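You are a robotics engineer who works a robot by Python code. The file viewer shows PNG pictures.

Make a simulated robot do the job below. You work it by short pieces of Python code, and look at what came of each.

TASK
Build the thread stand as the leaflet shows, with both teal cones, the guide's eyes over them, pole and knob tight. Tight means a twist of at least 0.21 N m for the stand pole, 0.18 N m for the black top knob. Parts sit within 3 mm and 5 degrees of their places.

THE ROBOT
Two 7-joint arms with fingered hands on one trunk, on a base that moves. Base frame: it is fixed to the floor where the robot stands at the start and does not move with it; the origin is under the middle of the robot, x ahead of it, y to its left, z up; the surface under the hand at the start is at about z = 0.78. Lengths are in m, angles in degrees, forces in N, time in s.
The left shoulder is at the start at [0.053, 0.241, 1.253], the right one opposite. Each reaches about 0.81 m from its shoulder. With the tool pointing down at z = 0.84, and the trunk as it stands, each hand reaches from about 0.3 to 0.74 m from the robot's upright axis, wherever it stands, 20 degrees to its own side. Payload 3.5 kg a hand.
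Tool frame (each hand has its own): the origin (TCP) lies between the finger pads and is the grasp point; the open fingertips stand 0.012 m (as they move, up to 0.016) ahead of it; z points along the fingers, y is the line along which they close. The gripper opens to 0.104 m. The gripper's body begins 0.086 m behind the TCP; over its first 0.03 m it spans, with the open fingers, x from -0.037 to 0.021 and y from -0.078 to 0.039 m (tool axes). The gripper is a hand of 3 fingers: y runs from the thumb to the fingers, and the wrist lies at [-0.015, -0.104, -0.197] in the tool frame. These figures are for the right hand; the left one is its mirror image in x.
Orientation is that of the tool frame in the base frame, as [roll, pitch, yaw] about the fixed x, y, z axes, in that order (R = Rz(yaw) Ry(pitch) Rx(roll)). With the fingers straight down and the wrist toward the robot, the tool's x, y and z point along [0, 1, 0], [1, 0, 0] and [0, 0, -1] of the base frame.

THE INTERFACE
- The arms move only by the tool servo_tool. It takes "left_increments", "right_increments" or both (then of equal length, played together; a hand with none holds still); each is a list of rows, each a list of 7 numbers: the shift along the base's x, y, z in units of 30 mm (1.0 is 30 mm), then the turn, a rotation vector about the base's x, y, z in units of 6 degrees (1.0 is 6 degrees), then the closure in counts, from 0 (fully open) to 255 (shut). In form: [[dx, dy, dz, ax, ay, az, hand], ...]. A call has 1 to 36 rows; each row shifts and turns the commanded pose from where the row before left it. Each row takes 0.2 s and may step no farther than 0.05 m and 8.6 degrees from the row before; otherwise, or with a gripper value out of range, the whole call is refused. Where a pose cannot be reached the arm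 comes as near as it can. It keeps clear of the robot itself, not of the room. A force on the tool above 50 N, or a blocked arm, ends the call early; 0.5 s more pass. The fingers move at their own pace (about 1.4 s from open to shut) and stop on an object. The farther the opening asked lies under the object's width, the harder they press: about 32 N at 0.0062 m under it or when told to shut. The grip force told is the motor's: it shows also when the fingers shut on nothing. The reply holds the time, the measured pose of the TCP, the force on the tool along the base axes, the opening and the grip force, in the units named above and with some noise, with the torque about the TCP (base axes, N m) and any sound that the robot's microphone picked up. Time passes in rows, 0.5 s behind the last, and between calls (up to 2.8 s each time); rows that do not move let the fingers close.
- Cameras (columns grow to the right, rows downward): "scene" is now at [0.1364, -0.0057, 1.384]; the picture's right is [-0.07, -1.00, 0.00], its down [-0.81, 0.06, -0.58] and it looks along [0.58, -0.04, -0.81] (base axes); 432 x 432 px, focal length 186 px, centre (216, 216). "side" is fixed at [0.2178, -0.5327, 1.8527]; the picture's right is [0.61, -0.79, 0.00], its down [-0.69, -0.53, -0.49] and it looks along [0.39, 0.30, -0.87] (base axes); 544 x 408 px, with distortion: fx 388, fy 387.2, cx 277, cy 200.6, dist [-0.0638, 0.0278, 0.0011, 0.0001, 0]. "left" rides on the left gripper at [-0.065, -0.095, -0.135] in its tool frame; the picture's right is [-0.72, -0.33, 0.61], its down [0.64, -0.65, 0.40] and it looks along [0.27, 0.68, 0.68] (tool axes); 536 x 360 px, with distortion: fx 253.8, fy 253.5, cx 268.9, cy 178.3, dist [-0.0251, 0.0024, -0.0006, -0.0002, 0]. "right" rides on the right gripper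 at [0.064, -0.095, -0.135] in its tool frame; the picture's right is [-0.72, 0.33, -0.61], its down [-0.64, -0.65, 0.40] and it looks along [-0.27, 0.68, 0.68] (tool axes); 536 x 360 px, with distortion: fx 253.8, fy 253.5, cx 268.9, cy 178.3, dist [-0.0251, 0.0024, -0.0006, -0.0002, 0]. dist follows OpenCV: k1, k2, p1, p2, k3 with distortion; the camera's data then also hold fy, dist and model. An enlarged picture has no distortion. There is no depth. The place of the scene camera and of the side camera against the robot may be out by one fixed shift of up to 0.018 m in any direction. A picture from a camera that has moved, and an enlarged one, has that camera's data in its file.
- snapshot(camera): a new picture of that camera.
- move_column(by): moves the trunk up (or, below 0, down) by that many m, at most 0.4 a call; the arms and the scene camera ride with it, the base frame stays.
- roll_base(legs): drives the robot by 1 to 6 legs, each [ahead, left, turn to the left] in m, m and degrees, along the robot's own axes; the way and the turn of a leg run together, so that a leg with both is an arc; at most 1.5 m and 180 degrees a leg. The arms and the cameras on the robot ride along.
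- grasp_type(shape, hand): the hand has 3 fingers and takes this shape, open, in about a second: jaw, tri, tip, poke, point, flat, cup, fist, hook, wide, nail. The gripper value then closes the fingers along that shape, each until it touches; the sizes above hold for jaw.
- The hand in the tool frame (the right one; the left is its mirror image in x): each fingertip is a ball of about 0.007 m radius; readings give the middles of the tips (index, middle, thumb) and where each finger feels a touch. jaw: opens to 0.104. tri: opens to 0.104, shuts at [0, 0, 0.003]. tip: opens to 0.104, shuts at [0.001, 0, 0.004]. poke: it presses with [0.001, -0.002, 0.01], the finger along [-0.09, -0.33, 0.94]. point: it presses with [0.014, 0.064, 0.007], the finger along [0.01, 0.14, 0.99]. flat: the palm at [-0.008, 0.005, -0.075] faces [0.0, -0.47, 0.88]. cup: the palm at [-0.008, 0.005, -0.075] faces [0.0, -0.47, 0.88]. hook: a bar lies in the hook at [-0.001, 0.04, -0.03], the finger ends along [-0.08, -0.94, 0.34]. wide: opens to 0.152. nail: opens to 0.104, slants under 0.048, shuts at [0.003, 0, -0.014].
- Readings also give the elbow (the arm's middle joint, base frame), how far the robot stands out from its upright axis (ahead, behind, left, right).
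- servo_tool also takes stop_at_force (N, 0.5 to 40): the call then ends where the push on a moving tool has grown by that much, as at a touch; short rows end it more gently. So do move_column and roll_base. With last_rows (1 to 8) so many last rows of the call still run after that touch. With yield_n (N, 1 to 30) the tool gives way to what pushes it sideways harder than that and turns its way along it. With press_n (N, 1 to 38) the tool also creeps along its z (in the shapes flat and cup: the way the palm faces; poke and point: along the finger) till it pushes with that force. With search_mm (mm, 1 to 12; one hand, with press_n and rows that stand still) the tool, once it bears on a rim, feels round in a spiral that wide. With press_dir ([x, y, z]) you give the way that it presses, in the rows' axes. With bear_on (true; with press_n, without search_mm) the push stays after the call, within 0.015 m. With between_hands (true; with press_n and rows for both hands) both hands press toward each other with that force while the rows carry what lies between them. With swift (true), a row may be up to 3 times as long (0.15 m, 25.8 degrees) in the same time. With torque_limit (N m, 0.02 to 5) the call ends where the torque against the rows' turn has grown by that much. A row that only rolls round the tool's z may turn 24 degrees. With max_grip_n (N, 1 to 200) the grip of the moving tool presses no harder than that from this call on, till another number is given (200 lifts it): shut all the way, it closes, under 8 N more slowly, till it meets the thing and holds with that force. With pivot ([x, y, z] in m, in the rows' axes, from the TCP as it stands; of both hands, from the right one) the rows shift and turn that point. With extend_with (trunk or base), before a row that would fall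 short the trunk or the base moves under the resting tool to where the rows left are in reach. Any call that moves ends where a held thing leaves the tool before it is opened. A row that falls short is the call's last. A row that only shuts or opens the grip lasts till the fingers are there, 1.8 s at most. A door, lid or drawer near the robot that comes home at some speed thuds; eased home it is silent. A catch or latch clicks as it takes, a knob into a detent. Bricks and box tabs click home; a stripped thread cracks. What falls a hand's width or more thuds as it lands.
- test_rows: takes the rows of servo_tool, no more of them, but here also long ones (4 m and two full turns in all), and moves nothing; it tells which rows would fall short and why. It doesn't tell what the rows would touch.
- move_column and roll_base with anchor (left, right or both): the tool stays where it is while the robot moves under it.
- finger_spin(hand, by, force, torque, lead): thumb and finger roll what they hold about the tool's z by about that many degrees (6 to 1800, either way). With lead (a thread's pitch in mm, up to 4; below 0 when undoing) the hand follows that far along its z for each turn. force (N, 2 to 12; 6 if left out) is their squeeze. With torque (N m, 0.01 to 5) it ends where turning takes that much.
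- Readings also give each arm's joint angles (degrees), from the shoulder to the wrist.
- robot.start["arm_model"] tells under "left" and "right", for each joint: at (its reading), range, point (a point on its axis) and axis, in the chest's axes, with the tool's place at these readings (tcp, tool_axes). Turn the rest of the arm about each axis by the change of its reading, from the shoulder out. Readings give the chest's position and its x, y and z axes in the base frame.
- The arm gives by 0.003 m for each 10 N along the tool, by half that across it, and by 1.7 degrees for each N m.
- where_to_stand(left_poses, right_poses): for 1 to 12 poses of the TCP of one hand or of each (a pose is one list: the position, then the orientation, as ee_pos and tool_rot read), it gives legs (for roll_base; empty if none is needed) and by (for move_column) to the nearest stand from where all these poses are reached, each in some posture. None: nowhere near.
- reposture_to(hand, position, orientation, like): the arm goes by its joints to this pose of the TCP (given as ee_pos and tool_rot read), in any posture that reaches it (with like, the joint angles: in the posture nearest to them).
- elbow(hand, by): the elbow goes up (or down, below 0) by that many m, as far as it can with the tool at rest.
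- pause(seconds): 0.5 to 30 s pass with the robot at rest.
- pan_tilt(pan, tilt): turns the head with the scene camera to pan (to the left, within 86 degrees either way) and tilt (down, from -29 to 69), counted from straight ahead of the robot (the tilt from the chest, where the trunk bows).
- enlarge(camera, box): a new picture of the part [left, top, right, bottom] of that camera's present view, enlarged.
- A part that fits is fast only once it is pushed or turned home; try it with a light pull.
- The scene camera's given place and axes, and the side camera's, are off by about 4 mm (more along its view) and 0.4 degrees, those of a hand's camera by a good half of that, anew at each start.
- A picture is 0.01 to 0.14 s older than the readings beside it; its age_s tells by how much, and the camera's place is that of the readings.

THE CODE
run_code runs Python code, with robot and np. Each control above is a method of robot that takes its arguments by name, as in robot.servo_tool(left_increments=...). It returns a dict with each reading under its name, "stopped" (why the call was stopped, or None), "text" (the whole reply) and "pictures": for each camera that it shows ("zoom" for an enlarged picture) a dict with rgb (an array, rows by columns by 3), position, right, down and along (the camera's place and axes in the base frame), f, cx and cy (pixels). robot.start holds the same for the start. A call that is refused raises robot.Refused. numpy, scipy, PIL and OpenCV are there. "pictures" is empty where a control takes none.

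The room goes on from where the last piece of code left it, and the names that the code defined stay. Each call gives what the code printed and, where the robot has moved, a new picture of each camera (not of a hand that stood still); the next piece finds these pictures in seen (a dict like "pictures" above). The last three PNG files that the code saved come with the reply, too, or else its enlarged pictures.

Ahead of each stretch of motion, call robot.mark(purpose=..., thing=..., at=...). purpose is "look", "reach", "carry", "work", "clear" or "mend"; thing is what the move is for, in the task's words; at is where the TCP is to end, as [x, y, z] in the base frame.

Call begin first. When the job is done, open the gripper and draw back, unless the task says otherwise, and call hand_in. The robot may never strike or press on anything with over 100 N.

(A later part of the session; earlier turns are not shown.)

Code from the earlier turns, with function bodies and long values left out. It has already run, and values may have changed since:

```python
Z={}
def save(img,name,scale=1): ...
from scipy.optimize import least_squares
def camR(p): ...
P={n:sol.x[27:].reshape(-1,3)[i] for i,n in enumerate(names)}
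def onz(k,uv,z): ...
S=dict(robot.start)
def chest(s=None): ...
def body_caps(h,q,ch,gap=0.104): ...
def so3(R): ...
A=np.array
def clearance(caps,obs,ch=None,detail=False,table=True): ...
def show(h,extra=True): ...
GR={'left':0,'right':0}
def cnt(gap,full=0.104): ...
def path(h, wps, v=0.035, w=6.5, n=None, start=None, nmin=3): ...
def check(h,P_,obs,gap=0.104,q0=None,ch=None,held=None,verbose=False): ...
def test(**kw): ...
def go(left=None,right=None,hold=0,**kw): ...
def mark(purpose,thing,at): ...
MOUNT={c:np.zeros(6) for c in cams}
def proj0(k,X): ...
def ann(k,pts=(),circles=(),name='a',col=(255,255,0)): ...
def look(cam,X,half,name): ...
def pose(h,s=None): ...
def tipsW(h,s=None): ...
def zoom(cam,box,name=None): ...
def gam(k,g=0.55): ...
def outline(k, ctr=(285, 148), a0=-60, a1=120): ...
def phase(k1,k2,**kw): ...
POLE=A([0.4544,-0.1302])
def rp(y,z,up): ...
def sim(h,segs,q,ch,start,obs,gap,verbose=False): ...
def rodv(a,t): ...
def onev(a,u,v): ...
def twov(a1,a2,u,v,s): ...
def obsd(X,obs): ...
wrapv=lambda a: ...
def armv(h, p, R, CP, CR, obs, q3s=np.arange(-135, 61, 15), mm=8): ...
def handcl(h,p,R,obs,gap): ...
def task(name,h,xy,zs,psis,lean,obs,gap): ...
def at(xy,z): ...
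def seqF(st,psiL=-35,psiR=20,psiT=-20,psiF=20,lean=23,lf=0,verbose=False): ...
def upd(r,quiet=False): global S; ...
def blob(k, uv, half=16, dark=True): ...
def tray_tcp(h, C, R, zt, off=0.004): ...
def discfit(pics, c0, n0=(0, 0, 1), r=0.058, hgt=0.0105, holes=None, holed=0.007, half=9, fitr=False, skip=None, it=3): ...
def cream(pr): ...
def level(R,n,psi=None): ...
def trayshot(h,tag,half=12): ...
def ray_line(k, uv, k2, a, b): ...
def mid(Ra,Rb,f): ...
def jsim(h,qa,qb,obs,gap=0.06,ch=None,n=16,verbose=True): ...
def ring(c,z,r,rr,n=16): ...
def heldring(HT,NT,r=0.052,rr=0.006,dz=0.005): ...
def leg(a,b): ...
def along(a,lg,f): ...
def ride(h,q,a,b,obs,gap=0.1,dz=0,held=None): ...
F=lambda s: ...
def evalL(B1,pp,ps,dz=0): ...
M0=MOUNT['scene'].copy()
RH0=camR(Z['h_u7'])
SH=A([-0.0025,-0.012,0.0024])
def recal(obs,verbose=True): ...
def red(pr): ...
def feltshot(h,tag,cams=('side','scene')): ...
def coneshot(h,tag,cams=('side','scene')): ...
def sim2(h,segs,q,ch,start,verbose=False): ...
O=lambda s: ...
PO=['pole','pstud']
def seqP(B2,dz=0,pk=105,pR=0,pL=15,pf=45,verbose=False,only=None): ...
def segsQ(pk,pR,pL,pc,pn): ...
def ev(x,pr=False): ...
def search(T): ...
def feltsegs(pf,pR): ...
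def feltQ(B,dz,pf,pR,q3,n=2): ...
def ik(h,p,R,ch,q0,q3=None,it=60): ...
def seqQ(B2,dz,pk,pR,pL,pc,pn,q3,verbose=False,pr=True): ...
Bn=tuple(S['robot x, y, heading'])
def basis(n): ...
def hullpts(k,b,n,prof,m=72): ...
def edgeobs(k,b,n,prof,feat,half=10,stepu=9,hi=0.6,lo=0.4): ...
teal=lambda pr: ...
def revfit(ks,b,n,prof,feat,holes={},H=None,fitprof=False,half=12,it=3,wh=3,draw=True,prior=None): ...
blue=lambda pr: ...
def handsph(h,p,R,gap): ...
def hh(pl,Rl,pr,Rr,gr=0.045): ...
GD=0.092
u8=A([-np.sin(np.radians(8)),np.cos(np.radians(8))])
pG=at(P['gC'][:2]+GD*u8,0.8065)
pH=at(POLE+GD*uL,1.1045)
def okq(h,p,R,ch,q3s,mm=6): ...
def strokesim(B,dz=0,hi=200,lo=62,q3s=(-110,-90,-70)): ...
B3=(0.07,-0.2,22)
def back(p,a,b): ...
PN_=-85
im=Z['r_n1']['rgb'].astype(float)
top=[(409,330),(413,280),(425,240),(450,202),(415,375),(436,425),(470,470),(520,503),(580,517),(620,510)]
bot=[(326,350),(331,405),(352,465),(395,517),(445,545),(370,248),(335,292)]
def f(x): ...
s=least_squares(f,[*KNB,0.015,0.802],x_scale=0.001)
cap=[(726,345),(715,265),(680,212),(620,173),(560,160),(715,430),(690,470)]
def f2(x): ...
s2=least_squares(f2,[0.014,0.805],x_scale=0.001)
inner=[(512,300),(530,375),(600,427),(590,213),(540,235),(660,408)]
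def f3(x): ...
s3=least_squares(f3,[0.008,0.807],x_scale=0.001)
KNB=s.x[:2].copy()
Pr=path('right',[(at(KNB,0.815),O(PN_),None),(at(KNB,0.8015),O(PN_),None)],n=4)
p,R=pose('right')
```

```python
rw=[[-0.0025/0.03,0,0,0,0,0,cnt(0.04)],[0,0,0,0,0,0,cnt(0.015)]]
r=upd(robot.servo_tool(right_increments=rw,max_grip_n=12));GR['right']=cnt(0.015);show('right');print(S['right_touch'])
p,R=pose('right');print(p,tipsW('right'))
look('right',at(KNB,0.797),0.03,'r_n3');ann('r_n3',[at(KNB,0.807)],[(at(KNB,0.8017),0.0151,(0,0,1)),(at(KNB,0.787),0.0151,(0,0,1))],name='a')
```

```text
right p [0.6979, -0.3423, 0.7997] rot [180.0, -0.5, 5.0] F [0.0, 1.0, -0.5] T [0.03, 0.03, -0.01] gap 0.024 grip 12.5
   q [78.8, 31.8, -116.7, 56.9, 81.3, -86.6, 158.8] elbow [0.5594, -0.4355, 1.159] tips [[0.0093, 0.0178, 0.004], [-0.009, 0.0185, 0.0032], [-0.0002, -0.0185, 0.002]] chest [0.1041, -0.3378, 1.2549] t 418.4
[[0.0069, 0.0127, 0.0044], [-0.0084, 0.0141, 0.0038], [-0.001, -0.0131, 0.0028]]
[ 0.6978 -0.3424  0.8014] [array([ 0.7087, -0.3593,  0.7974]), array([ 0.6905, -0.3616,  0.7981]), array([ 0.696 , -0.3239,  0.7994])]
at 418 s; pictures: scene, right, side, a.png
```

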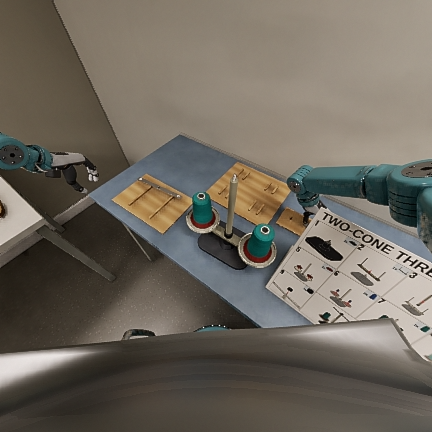

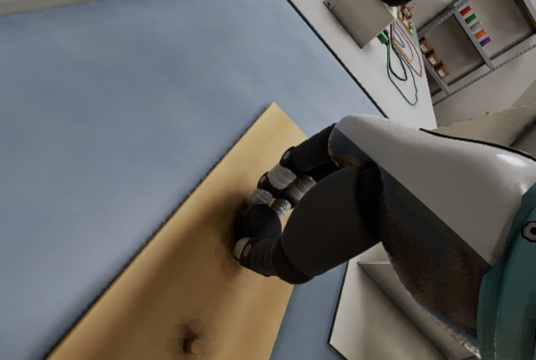

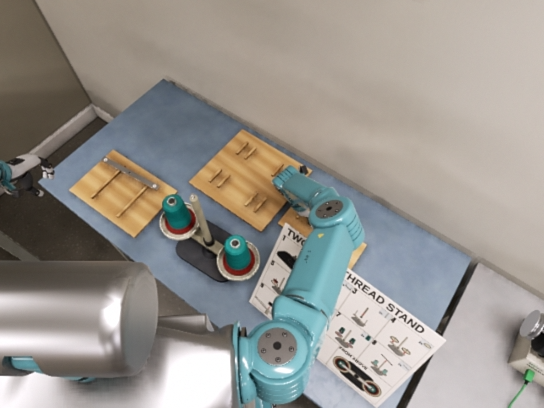

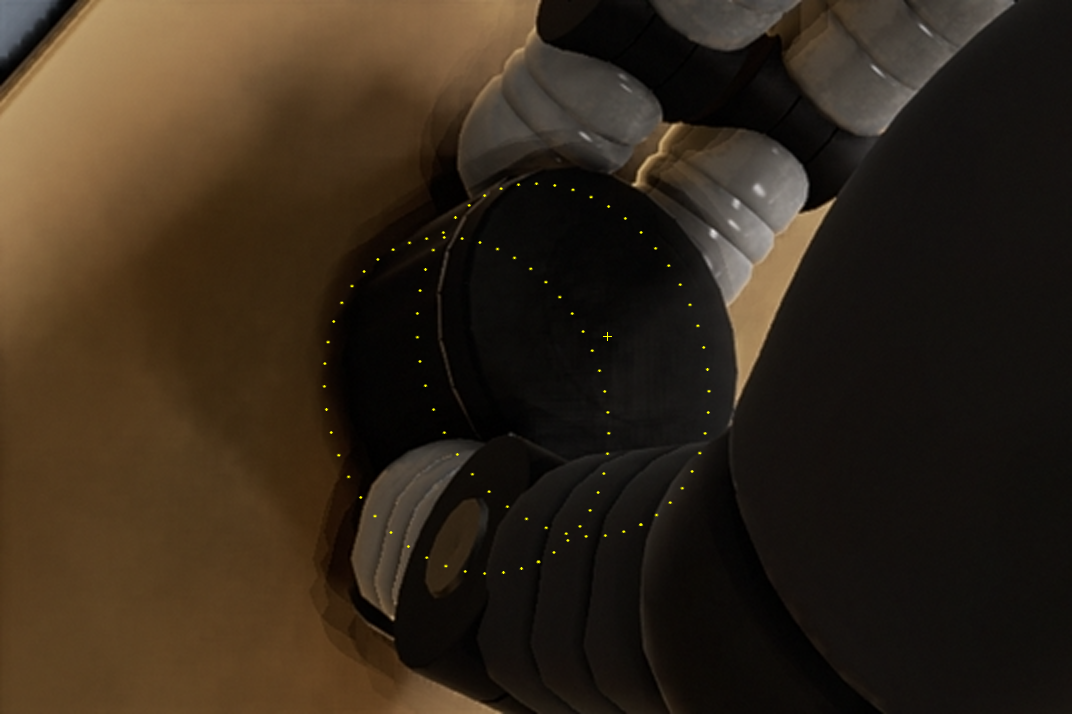

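```python
W3=A([0.58,-0.21,1.17]);Wb=back(W3,Bn,B3);psb=100+Bn[2]-B3[2];print(Wb,psb)
p,R=pose('right');hk=[([0,0,0],[0,0,0.004],0.018)]
Pr=path('right',[(p+[0,0,0.03],None,None),(at(p[:2],0.95),O(-75),None),(at((0.68,-0.25),1.09),O(-25),None),(at((0.63,-0.21),1.15),O(40),None),(Wb,O(psb),None)],v=0.035,w=8)
q=check('right',Pr,PO+['cR'],gap=0.03,held=hk,verbose=True);test(right=Pr)
ride('right',q,Bn,B3,PO+['cR'],gap=0.03,held=hk);ride('left',A(S['left_joint angles'],float),Bn,B3,PO+['cL'],gap=0.04)
```

```text
[ 0.5631 -0.1979  1.17  ] 119.69999999999999
0 [ 0.698 -0.342  0.812] True (0.005, 'table', 'held') [  80.   33. -117.   59.   81.  -88.  160.] [ 0.564 -0.441  1.172]
1 [ 0.698 -0.342  0.839] True (0.032, 'table', 'held') [  84.   36. -117.   65.   81.  -90.  161.] [ 0.571 -0.452  1.19 ]
2 [ 0.698 -0.342  0.875] True (0.068, 'table', 'held') [  89.   39. -117.   73.   81.  -94.  160.] [ 0.577 -0.466  1.213]
3 [ 0.698 -0.342  0.912] True (0.078, 'leafB', 'flange') [  94.   42. -117.   79.   80.  -97.  159.] [ 0.581 -0.479  1.235]
4 [ 0.698 -0.342  0.944] True (0.083, 'leafB', 'flange') [  98.   44. -117.   83.   80. -100.  157.] [ 0.582 -0.49   1.252]
5 [ 0.697 -0.339  0.971] True (0.089, 'leafB', 'flange') [ 102.   46. -117.   89.   78. -101.  153.] [ 0.582 -0.501  1.268]
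6 [ 0.696 -0.327  0.998] True (0.101, 'leafB', 'flange') [ 106.   47. -117.   93.   77. -102.  147.] [ 0.581 -0.504  1.283]
7 [ 0.693 -0.31   1.024] True (0.114, 'leafB', 'th2') [ 109.   46. -116.   95.   76. -103.  142.] [ 0.579 -0.502  1.296]
8 [ 0.69  -0.29   1.047] True (0.116, 'leafB', 'th2') [ 112.   45. -115.   97.   75. -103.  136.] [ 0.577 -0.497  1.308]
9 [ 0.686 -0.271  1.067] True (0.121, 'leafB', 'th2') [ 114.   44. -114.   98.   74. -102.  129.] [ 0.575 -0.493  1.318]
10 [ 0.682 -0.255  1.083] True (0.126, 'leafB', 'th2') [ 116.   43. -113.   99.   73. -100.  123.] [ 0.573 -0.493  1.326]
11 [ 0.678 -0.247  1.095] True (0.129, 'leafB', 'th2') [ 118.   44. -113.  102.   71.  -97.  117.] [ 0.572 -0.499  1.332]
12 [ 0.674 -0.24   1.105] True (0.131, 'leafB', 'th2') [ 119.   46. -112.  104.   70.  -95.  111.] [ 0.571 -0.508  1.336]
13 [ 0.668 -0.234  1.115] True (0.133, 'leafB', 'th2') [ 120.   47. -112.  107.   69.  -92.  105.] [ 0.569 -0.517  1.339]
14 [ 0.662 -0.228  1.123] True (0.135, 'leafB', 'th2') [ 121.   49. -111.  109.   69.  -89.   98.] [ 0.568 -0.526  1.341]
15 [ 0.655 -0.223  1.131] True (0.137, 'leafB', 'th2') [ 122.   50. -110.  110.   69.  -85.   91.] [ 0.567 -0.535  1.341]
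16 [ 0.649 -0.218  1.137] True (0.138, 'leafB', 'th2') [ 123.   52. -109.  112.   70.  -82.   84.] [ 0.566 -0.544  1.341]
17 [ 0.642 -0.215  1.143] True (0.14, 'leafB', 'th2') [ 123.   54. -108.  113.   71.  -78.   76.] [ 0.565 -0.553  1.34 ]
18 [ 0.635 -0.212  1.147] True (0.14, 'leafB', 'th2') [ 124.   56. -107.  113.   73.  -74.   68.] [ 0.564 -0.562  1.337]
19 [ 0.629 -0.21   1.151] True (0.141, 'leafB', 'th2') [ 124.   57. -107.  114.   75.  -70.   60.] [ 0.563 -0.57   1.335]
20 [ 0.622 -0.208  1.154] True (0.141, 'leafB', 'th2') [ 123.   58. -106.  113.   79.  -67.   51.] [ 0.563 -0.576  1.332]
21 [ 0.616 -0.206  1.157] True (0.142, 'leafB', 'th2') [ 123.   59. -105.  113.   83.  -64.   41.] [ 0.562 -0.581  1.329]
22 [ 0.609 -0.204  1.159] True (0.143, 'leafB', 'th2') [ 122.   60. -104.  111.   88.  -62.   31.] [ 0.562 -0.583  1.327]
23 [ 0.603 -0.203  1.162] True (0.144, 'leafB', 'th2') [ 122.   60. -102.  110.   94.  -60.   20.] [ 0.563 -0.584  1.324]
24 [ 0.596 -0.201  1.164] True (0.144, 'pstud', 'idx2') [ 120.   60. -101.  108.   99.  -60.    9.] [ 0.564 -0.582  1.322]
25 [ 0.59  -0.2    1.166] True (0.136, 'pstud', 'idx2') [ 119.   60. -100.  106.  105.  -60.   -1.] [ 0.565 -0.579  1.32 ]
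26 [ 0.583 -0.199  1.168] True (0.128, 'pstud', 'idx2') [118.  59. -98. 104. 111. -62. -11.] [ 0.567 -0.573  1.318]
27 [ 0.576 -0.198  1.169] True (0.121, 'pstud', 'idx2') [116.  58. -96. 101. 116. -64. -21.] [ 0.569 -0.567  1.316]
28 [ 0.569 -0.198  1.17 ] True (0.114, 'pstud', 'idx2') [115.  56. -95.  99. 120. -67. -30.] [ 0.571 -0.558  1.314]
29 [ 0.565 -0.198  1.17 ] True (0.109, 'pstud', 'idx2') [114.  55. -94.  97. 123. -69. -36.] [ 0.572 -0.552  1.313]
30 [ 0.563 -0.198  1.17 ] True (0.108, 'pstud', 'idx2') [113.  55. -93.  96. 124. -70. -37.] [ 0.573 -0.55   1.313]
rows 31 min clearance ((0.005, 'table', 'held'), 0, True) ik fails [] end q [113.  55. -93.  96. 124. -70. -37.] elbow [ 0.573 -0.55   1.313]
every row is in reach
right ride [  0.077   0.142 -19.7  ] ((0.107, 'pstud', 'idx2'), np.float64(0.0)) ends [ 0.575 -0.212  1.17 ] psi 100.0
left ride [  0.077   0.142 -19.7  ] ((0.226, 'table', 'th1'), np.float64(0.2)) ends [0.469 0.351 0.971] psi 8.0
at 418 s; pictures: scene, side
```

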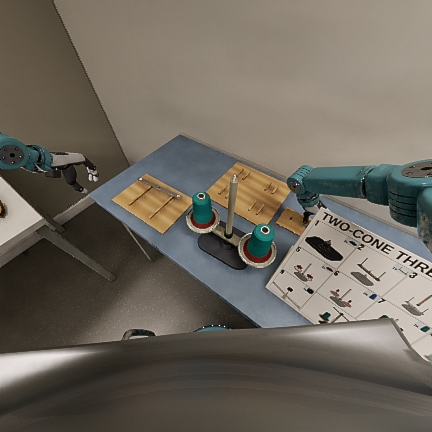

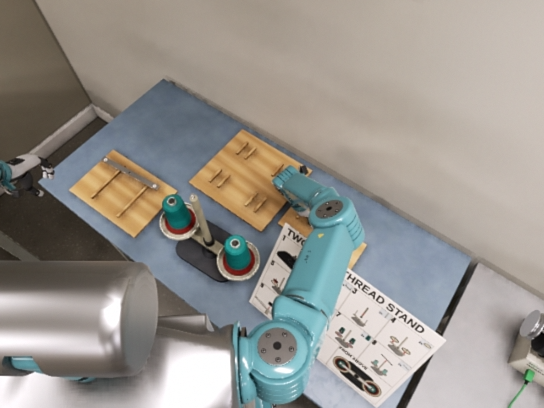

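```python
mark('carry','black top knob',W3)
r=go(right=Pr)
if not r['stopped'] and S['right_finger_gap']>0.02:
    mark('reach','guide',pG)
    r=upd(robot.roll_base(legs=[leg(Bn,B3)]));print(r['stopped'],S['robot x, y, heading']);show('left');show('right')
    Bn=tuple(S['robot x, y, heading'])
```

```text
right p [0.5628, -0.1982, 1.1703] rot [179.9, 0.2, -150.0] F [0.1, -0.4, -0.3] T [-0.04, 0.03, 0.01] gap 0.0236 grip 12.3
   q [112.8, 55.1, -93.3, 96.9, 123.3, -69.7, -37.9] elbow [0.5716, -0.55, 1.3153] tips [[0.0095, 0.0166, 0.0036], [-0.0093, 0.0186, 0.0032], [0.0, -0.0186, 0.003]] chest [0.1027, -0.3374, 1.258] t 425.0
  * right_touch : [[0.0071, 0.0123, 0.0033], [-0.0084, 0.0132, 0.0034], [-0.0007, -0.0141, 0.0023]]
  * right joints allow a turn about the tool's z of : [220.0, -130.0]
None [0.0661, -0.1971, 22.1]
left p [0.4704, 0.3529, 0.9674] rot [179.9, 0.1, 98.1] F [-0.1, 0.1, -0.3] T [0.0, 0.0, -0.03] gap 0.0402 grip 0.1
   q [84.6, 60.3, -91.6, 84.5, 76.4, -42.5, 15.4] elbow [0.0913, 0.3379, 1.2227] tips [[-0.0059, 0.0274, 0.004], [0.0109, 0.0277, 0.0037], [0.0008, -0.0272, 0.0027]] chest [0.0961, -0.1865, 1.2579] t 426.8
right p [0.5751, -0.2101, 1.1705] rot [179.9, 0.2, -169.8] F [-0.1, 0.6, -0.1] T [-0.02, -0.02, -0.02] gap 0.0243 grip 12.0
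   q [112.9, 55.1, -93.3, 96.9, 123.3, -69.6, -37.7] elbow [0.4657, -0.5466, 1.3133] tips [[0.0091, 0.0173, 0.0025], [-0.0093, 0.0186, 0.0032], [0.0001, -0.019, 0.0017]] chest [0.0961, -0.1865, 1.2579] t 426.8
at 427 s; pictures: scene, right, left, side
```

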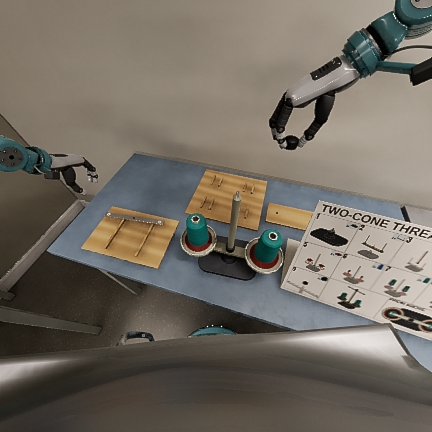

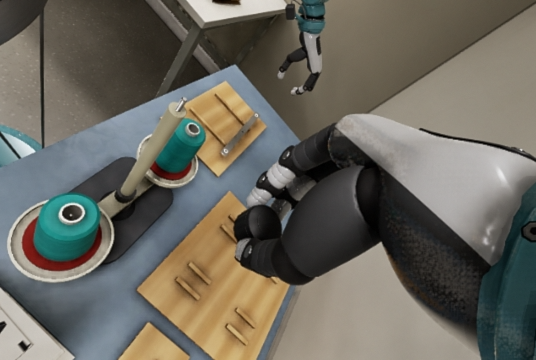

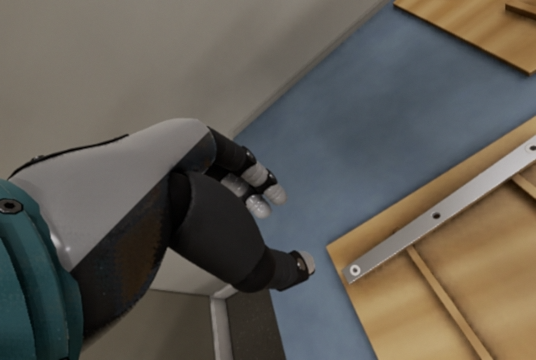

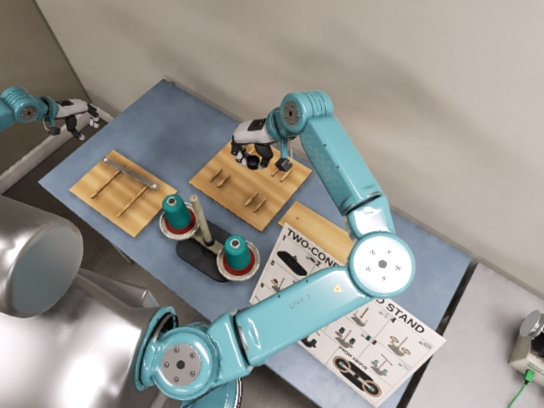

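```python
look('scene',at(POLE,0.96),0.2,'h_d1');look('scene',A([0.43,0.24,0.787]),0.19,'h_d2')
zoom('scene',[280,235,432,345],'h_d3')
# start from the prior for the new heading
k0='h_d1';Rn=camR(Z[k0]);m0=M0.copy();m0[:3]=Rn.T@SH+M0[:3]-RH0.T@SH;MOUNT['scene']=m0
X1=[at(POLE,1.1145)]+[P[k] for k in('b1FR','b1FL','b1NL','b1NR','b3NL','b3FL')];X2=[P[k] for k in('b2FR','b2FL','b2NL','b2NR','gC','gL','gR')]
ann('h_d1',X1,name='a');ann('h_d2',X2,name='b');save(Z['h_d3']['rgb'],'c',2)
print([proj0('h_d1',X).round(1).tolist() for X in X1]);print([proj0('h_d2',X).round(1).tolist() for X in X2])
```

```text
[[460.6, 211.8], [634.7, 151.2], [275.4, 78.4], [147.4, 334.1], [575.7, 441.8], [624.4, 385.3], [642.3, 276.6]]
[[827.0, 335.5], [254.6, 208.0], [-14.2, 565.9], [643.7, 743.2], [438.6, 307.9], [223.6, 276.2], [659.0, 341.9]]
at 427 s; pictures: a.png, b.png, c.png
```

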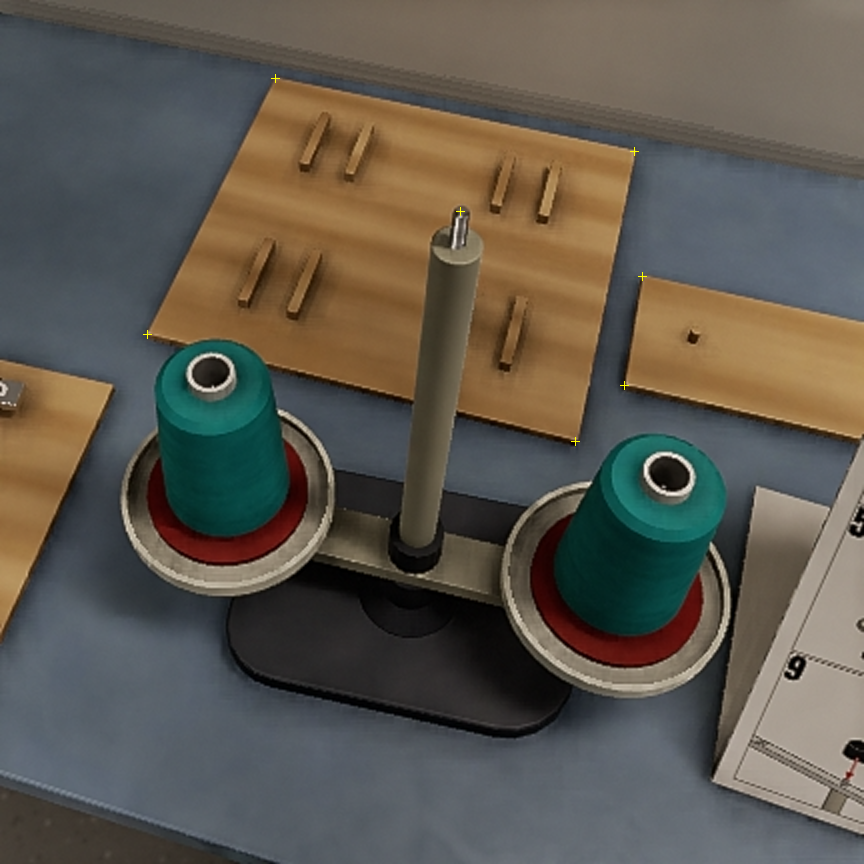

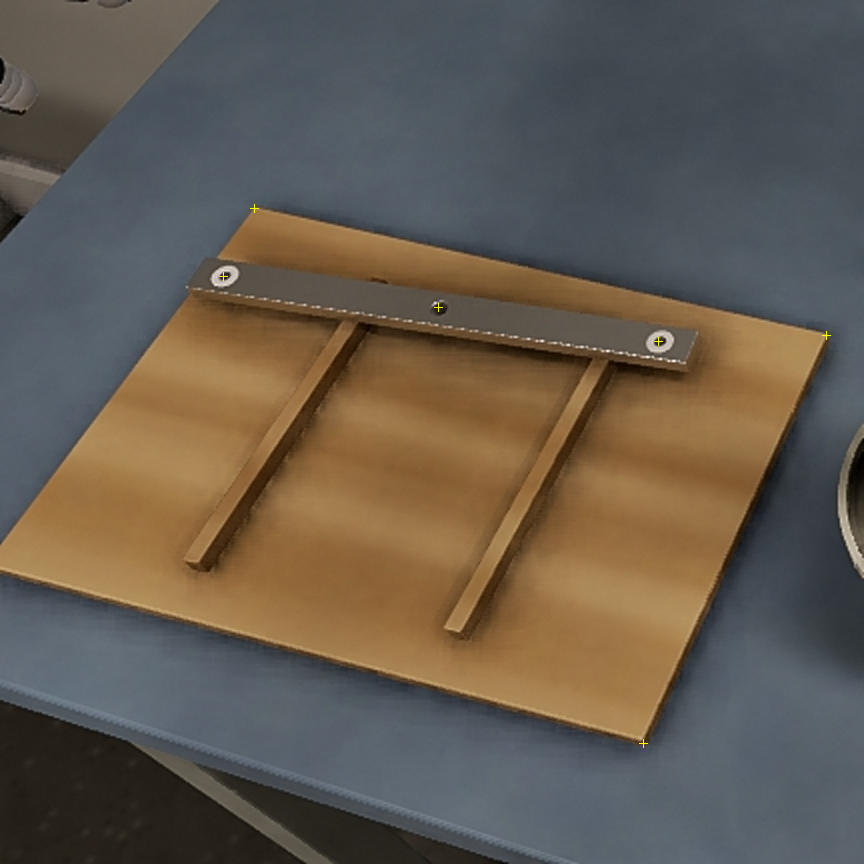

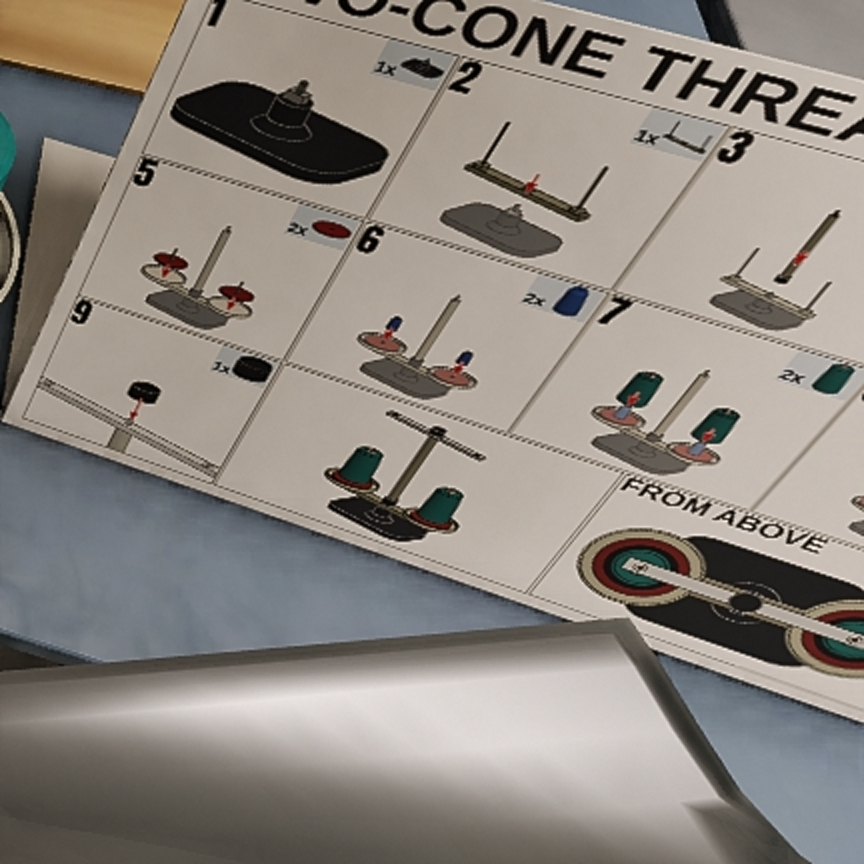

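```python
recal([('h_d1',at(POLE,1.1145),(461,210.5)),('h_d1',P['b1FR'],(634.5,151)),('h_d1',P['b1FL'],(275,78)),('h_d1',P['b1NL'],(147.5,334)),('h_d1',P['b1NR'],(576,440)),('h_d1',P['b3NL'],(624.5,385)),('h_d1',P['b3FL'],(643,276)),('h_d1',P['b2FR'],(114,384.5)),
('h_d2',P['b2FR'],(827,335.5)),('h_d2',P['b2FL'],(254.5,208)),('h_d2',P['b2NR'],(644,739.5)),('h_d2',P['gC'],(439,307.5)),('h_d2',P['gL'],(224.5,276)),('h_d2',P['gR'],(659.5,341.5))])
look('left',at(pG[:2]-0.02*u8,0.803),0.06,'l_g1');look('scene',at(pG[:2]-0.02*u8,0.803),0.06,'h_g1');look('side',at(pG[:2]-0.03*u8,0.803),0.07,'s_g1')
def barpts(c,u,n,hl=0.12,hw=0.0085,th=0.008):
    w=np.cross(u,n);return [c+a*hl*u+b*hw*w-d*th*n for a in(1,-1) for b in(1,-1) for d in(0,1)]
u3=np.r_[u8,0];z3=A([0,0,1.])
for k,nm in(('l_g1','a'),('h_g1','b'),('s_g1','c')): ann(k,barpts(P['gC'],u3,z3)+[P['gC'],P['gL']],name=nm)
```

```text
prior res 0.56
[-0.2  0.6 -0.3] [0.02 0.01 0.03] [-0.2 -0.   0.  -0.3  0.4  0.1  0.1 -0.4 -0.2  1.  -0.1 -0.5 -0.7 -0.  -0.3  0.9  0.3 -0.7  0.6 -0.3  0.4  2.7  0.1 -0.1 -0.4 -0.2 -0.1 -0.3]
at 427 s; pictures: a.png, b.png, c.png
```

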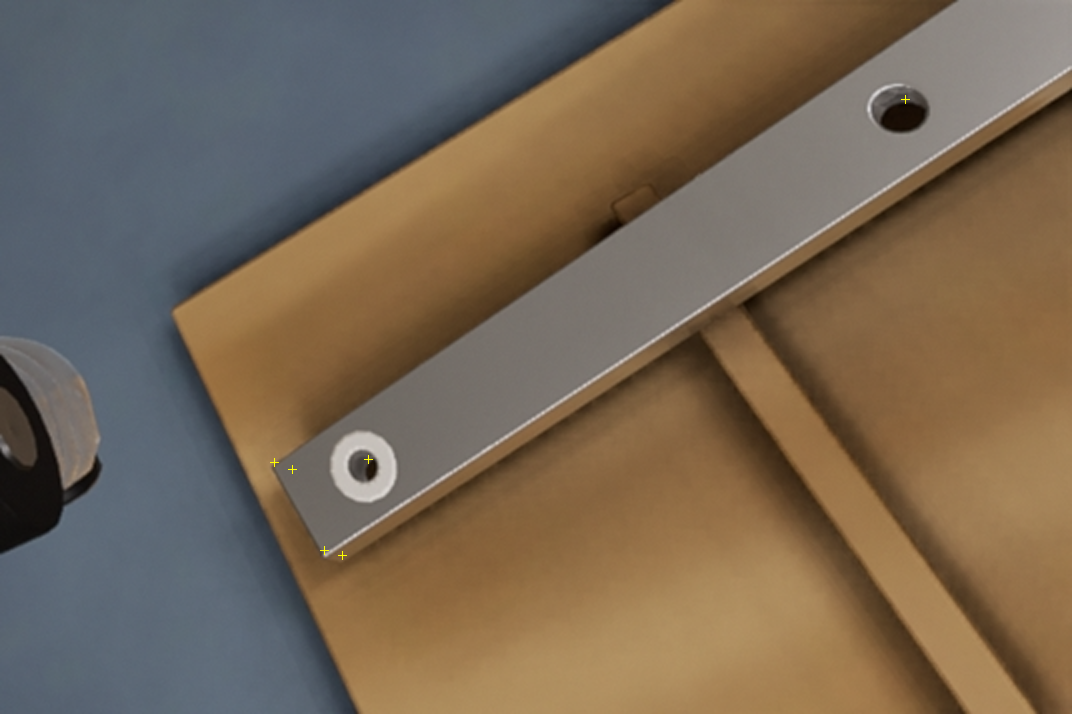

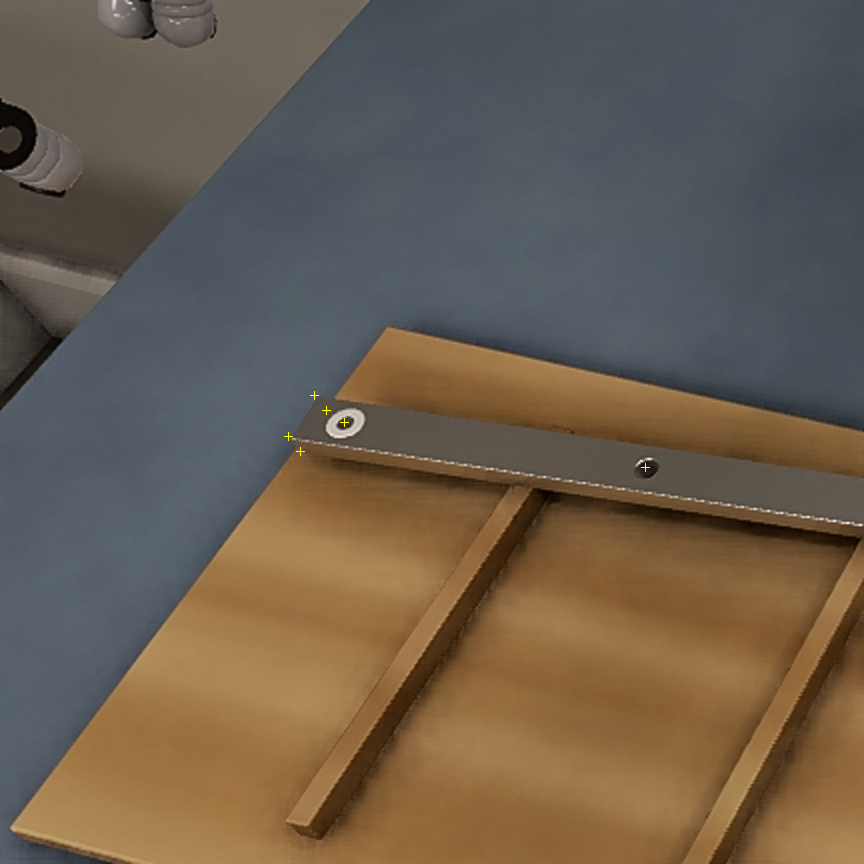

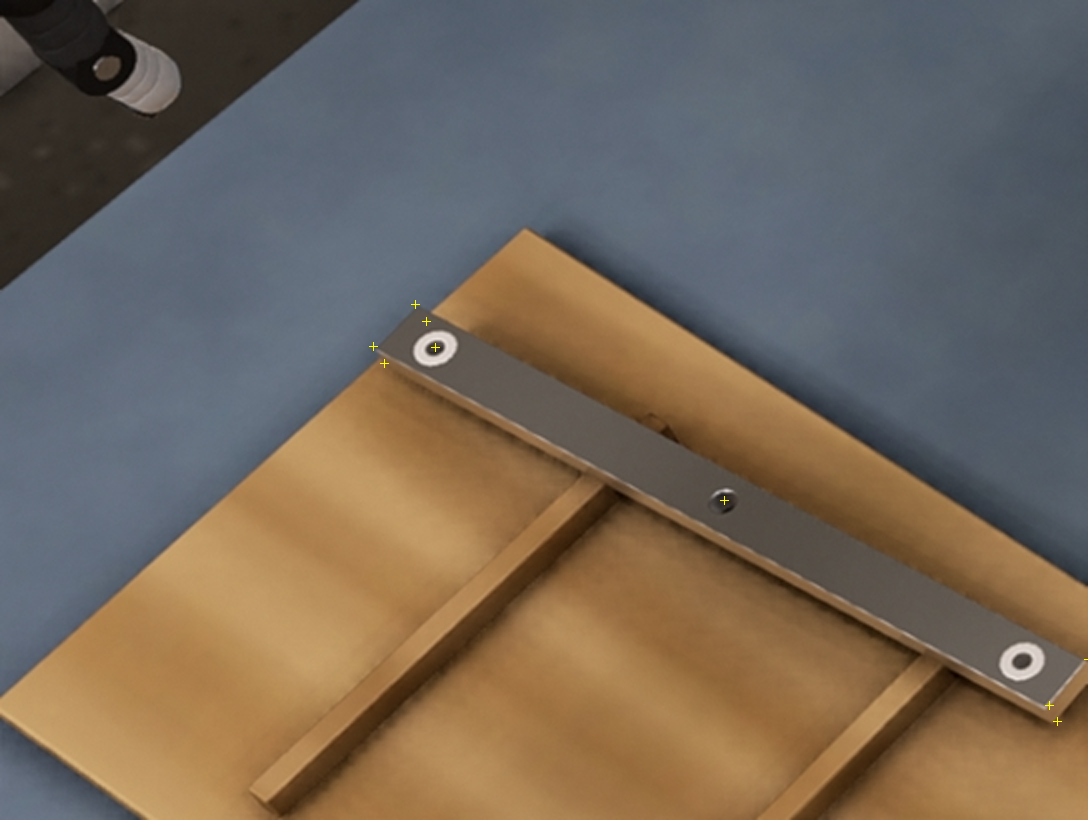

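```python
pG=at(P['gC'][:2]+GD*u8+[-0.0003,0],0.8063)
Pl=path('left',[(pG+[0,0,0.03],F(8),None),(pG,F(8),None)],v=0.03);check('left',Pl,['cL'],gap=0.04)
r=go(left=Pl)
p,R=pose('left');print(p,pG,tipsW('left'))
look('left',pG,0.045,'l_g2');look('scene',pG,0.04,'h_g2');look('side',pG,0.04,'s_g2')
for k,nm in(('l_g2','a'),('h_g2','b'),('s_g2','c')): ann(k,barpts(P['gC'],u3,z3)+[P['gC'],P['gL']],[(t,0.007) for t in tipsW('left')],name=nm)
```

```text
rows 8 min clearance ((0.062, 'table', 'th1'), 7, True) ik fails [] end q [ 68.  47. -95.  62.  79. -22.   8.] elbow [0.133 0.305 1.149]
left p [0.4742, 0.3522, 0.8083] rot [179.9, 0.1, 98.1] F [-0.2, -0.4, -0.5] T [-0.01, 0.01, 0.03] gap 0.0402 grip 0.0
   q [67.3, 47.2, -94.0, 62.1, 79.1, -22.6, 7.0] elbow [0.1325, 0.306, 1.1493] tips [[-0.0059, 0.0274, 0.004], [0.0109, 0.0277, 0.0037], [0.0008, -0.0272, 0.0027]] chest [0.0961, -0.1865, 1.2578] t 428.7
  * right_touch : [[0.0067, 0.0129, 0.0037], [-0.0075, 0.014, 0.0037], [-0.0006, -0.0137, 0.0025]]
  * left joints allow a turn about the tool's z of : [0.0, 0.0]
[0.4742 0.3532 0.8084] [0.4734 0.3525 0.8063] [array([0.5022, 0.3512, 0.8045]), array([0.5001, 0.3679, 0.8048]), array([0.4471, 0.3502, 0.8057])]
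at 429 s; pictures: scene, left, side, a.png, b.png, c.png
```

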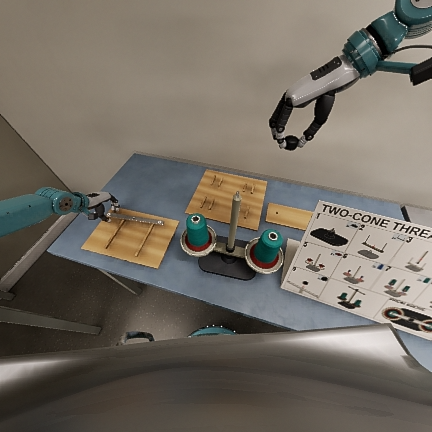

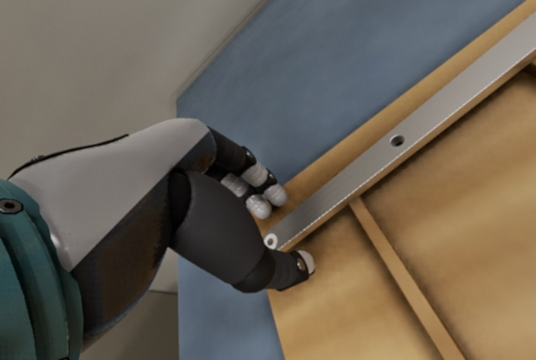

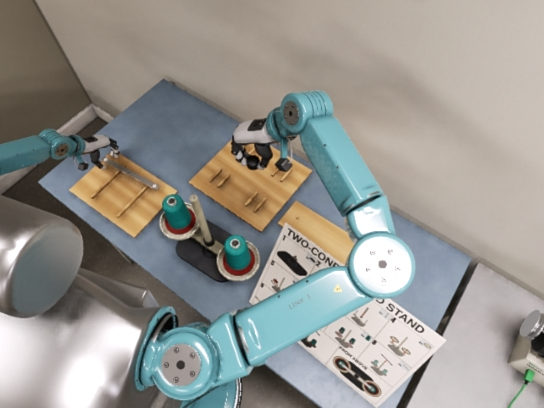

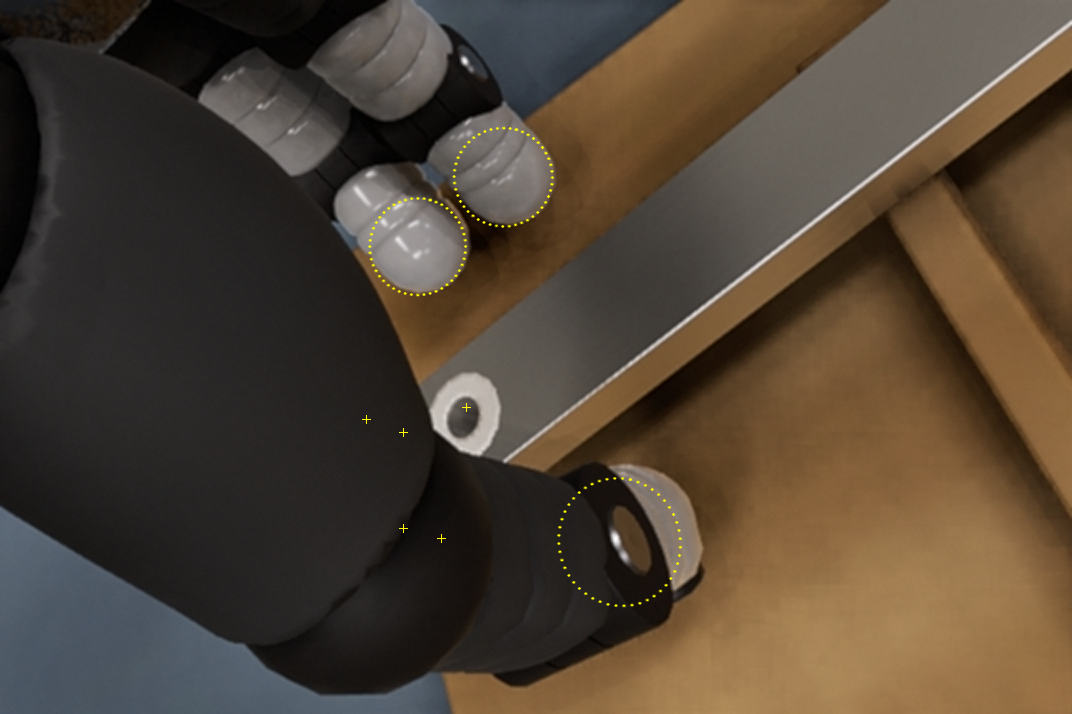

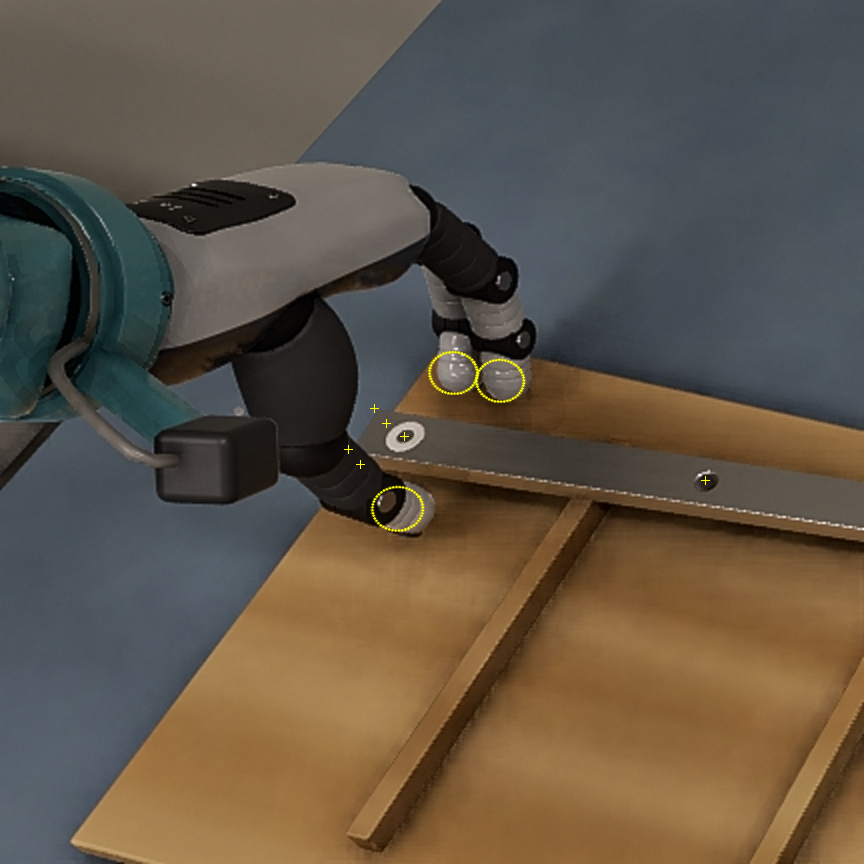

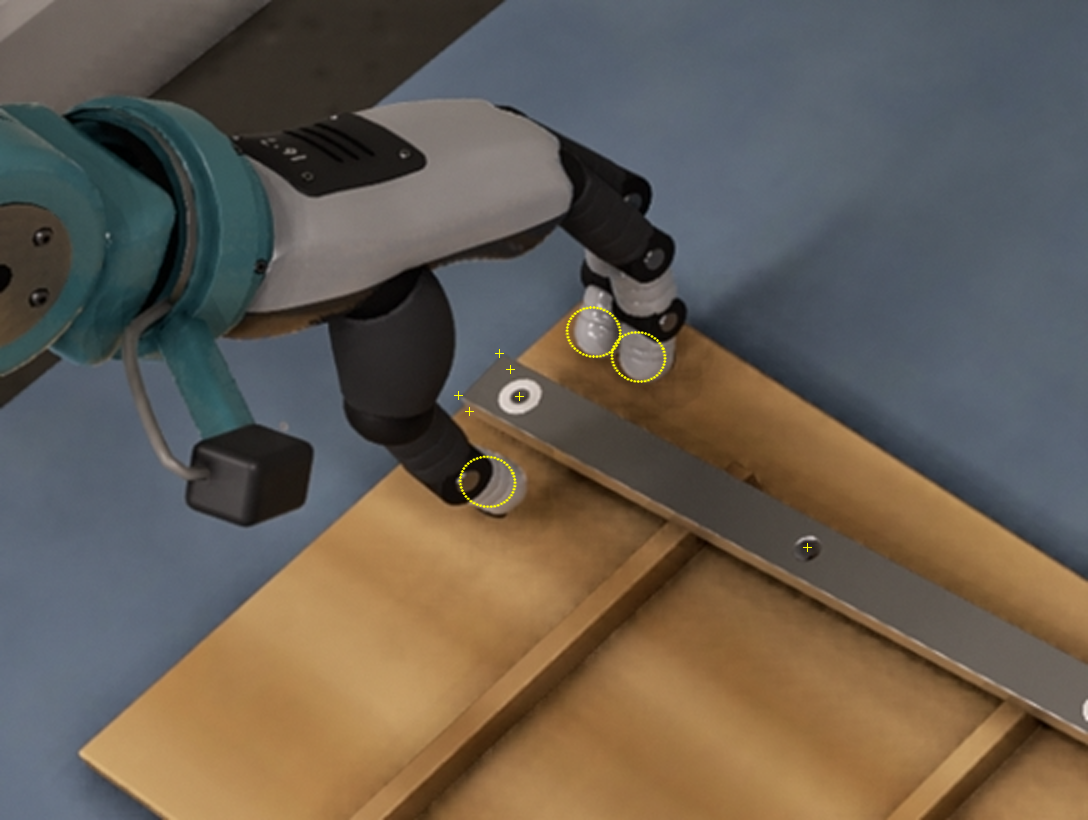

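```python
rw=[[-0.0012/0.03,0,-0.0022/0.03,0,0,0,cnt(0.034,0.152)],[0,0,0,0,0,0,250.]]
r=upd(robot.servo_tool(left_increments=rw,max_grip_n=30));GR['left']=250.;show('left');print(S['left_touch'])
p,R=pose('left');print(p,tipsW('left'))
look('left',pG-0.03*u3,0.08,'l_g3');look('scene',pG-0.06*u3,0.1,'h_g3');look('side',pG-0.06*u3,0.1,'s_g3')
for k,nm in(('l_g3','a'),('h_g3','b')): ann(k,barpts(P['gC'],u3,z3)+[P['gC'],P['gL'],P['gR']],name=nm)
```

```text
left p [0.4728, 0.3527, 0.8058] rot [179.9, 0.1, 98.0] F [-1.0, -0.3, 0.4] T [-0.02, -0.02, -0.01] gap 0.0111 grip 30.0
   q [67.0, 47.3, -94.1, 62.3, 78.7, -22.3, 7.3] elbow [0.1286, 0.3037, 1.1477] tips [[-0.0052, 0.0107, 0.0043], [0.0113, 0.0111, 0.004], [0.0001, -0.0147, 0.0018]] chest [0.0959, -0.1866, 1.2578] t 430.8
[[-0.0054, 0.0057, 0.004], [0.011, 0.0061, 0.0026], [0.0001, -0.0109, 0.0021]]
[0.4723 0.3526 0.8059] [array([0.4836, 0.349 , 0.8017]), array([0.4817, 0.3654, 0.8019]), array([0.4577, 0.3507, 0.8041])]
at 431 s; pictures: scene, left, side, a.png, b.png
```

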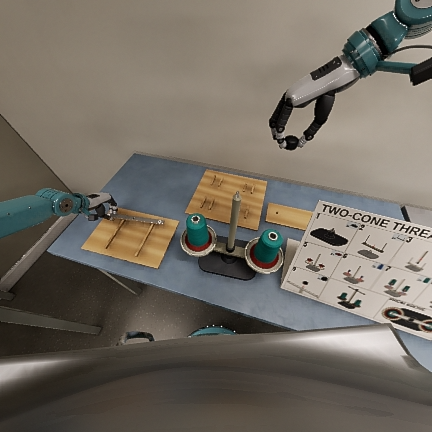

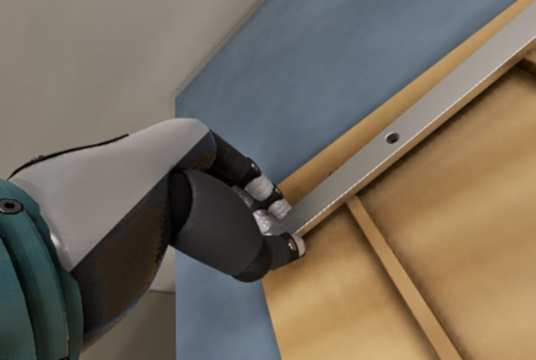

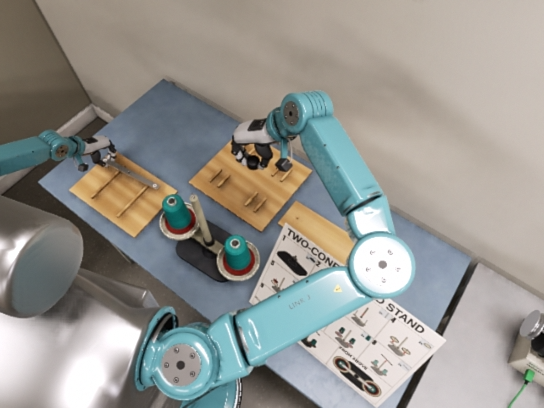

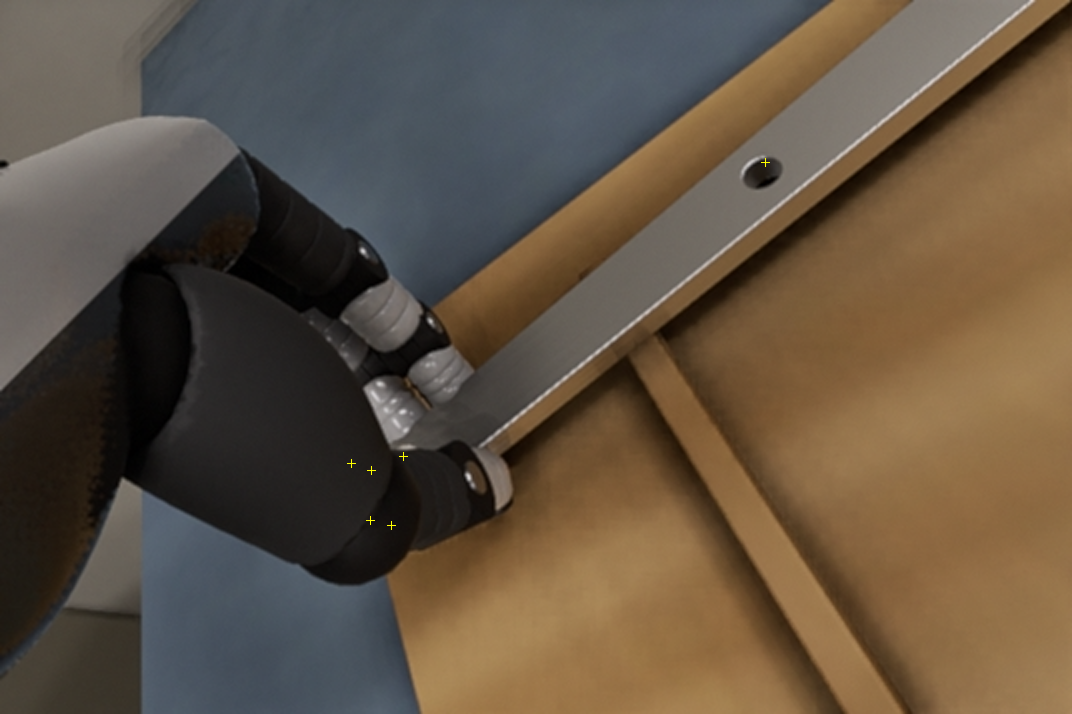

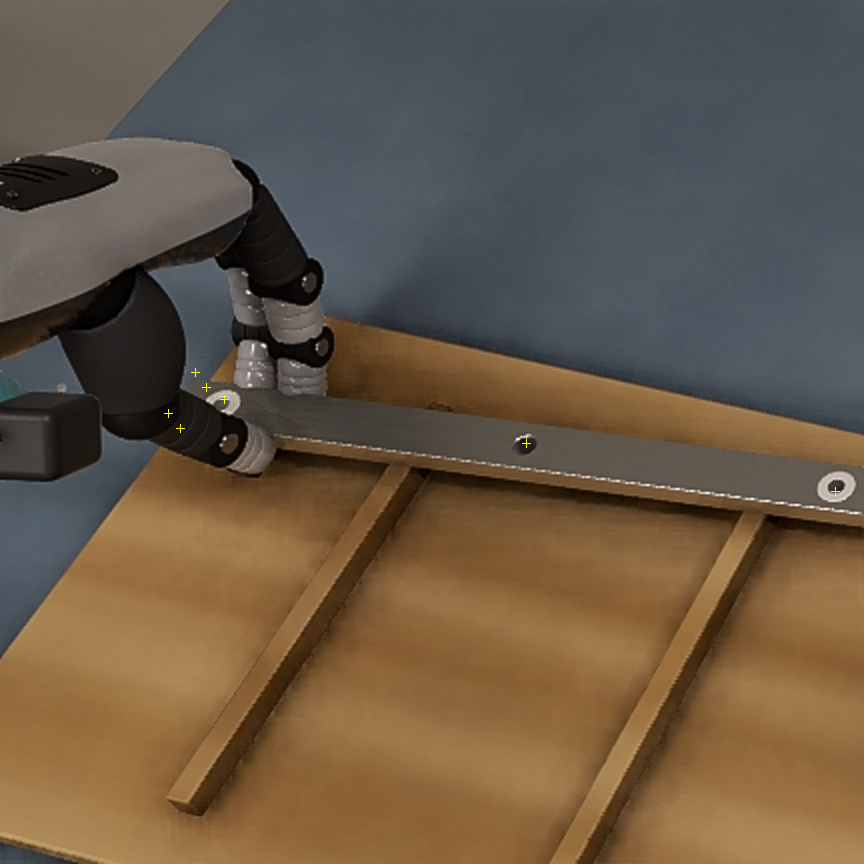

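```python
mark('carry','guide',pH)
p,R=pose('left')
Pl=path('left',[(p+[0,0,0.06],None,None)],n=7)
r=go(left=Pl,hold=2)
p,R=pose('left');GC=(P['gC']-A([0.4723,0.3526,0.8059]))@R;GU=u3@R
c=p+R@GC
look('left',c,0.12,'l_g4');look('scene',c,0.135,'h_g4');look('side',c,0.135,'s_g4')
for k,nm in(('l_g4','a'),('h_g4','b'),('s_g4','c')):
    ann(k,[c,c-0.1047*u3,c+0.1047*u3],name=nm);print(k,[proj0(k,X).round(1).tolist() for X in(c,c-0.1047*u3,c+0.1047*u3)])
```

```text
left p [0.4739, 0.3517, 0.8644] rot [179.9, -0.1, 97.9] F [0.2, 0.4, -1.4] T [0.07, 0.02, -0.01] gap 0.011 grip 30.1
   q [72.6, 53.3, -92.4, 73.2, 73.3, -30.0, 14.0] elbow [0.1153, 0.3206, 1.1741] tips [[-0.0052, 0.0107, 0.0043], [0.0108, 0.0114, 0.0031], [0.0001, -0.0147, 0.0018]] chest [0.0962, -0.1864, 1.2578] t 432.6
  * left_mean force : [-0.08, 0.34, -0.63]
  * left_touch : [[-0.0055, 0.0076, 0.004], [0.0102, 0.0068, 0.0033], [0.0004, -0.0115, 0.0019]]
  * right_mean force : [0.43, -0.29, -0.72]
  * right_touch : [[0.0059, 0.0134, 0.0039], [-0.0082, 0.0146, 0.0032], [-0.0012, -0.0139, 0.0026]]
  * left joints allow a turn about the tool's z of : [0.0, 0.0]
l_g4 [[778.1, 266.9], [1137.1, -25.2], [534.9, 464.9]]
h_g4 [[440.2, 441.9], [758.3, 487.3], [131.7, 397.9]]
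s_g4 [[558.0, 419.6], [800.2, 546.4], [325.6, 298.0]]
at 433 s; pictures: scene, left, side, a.png, b.png, c.png
```

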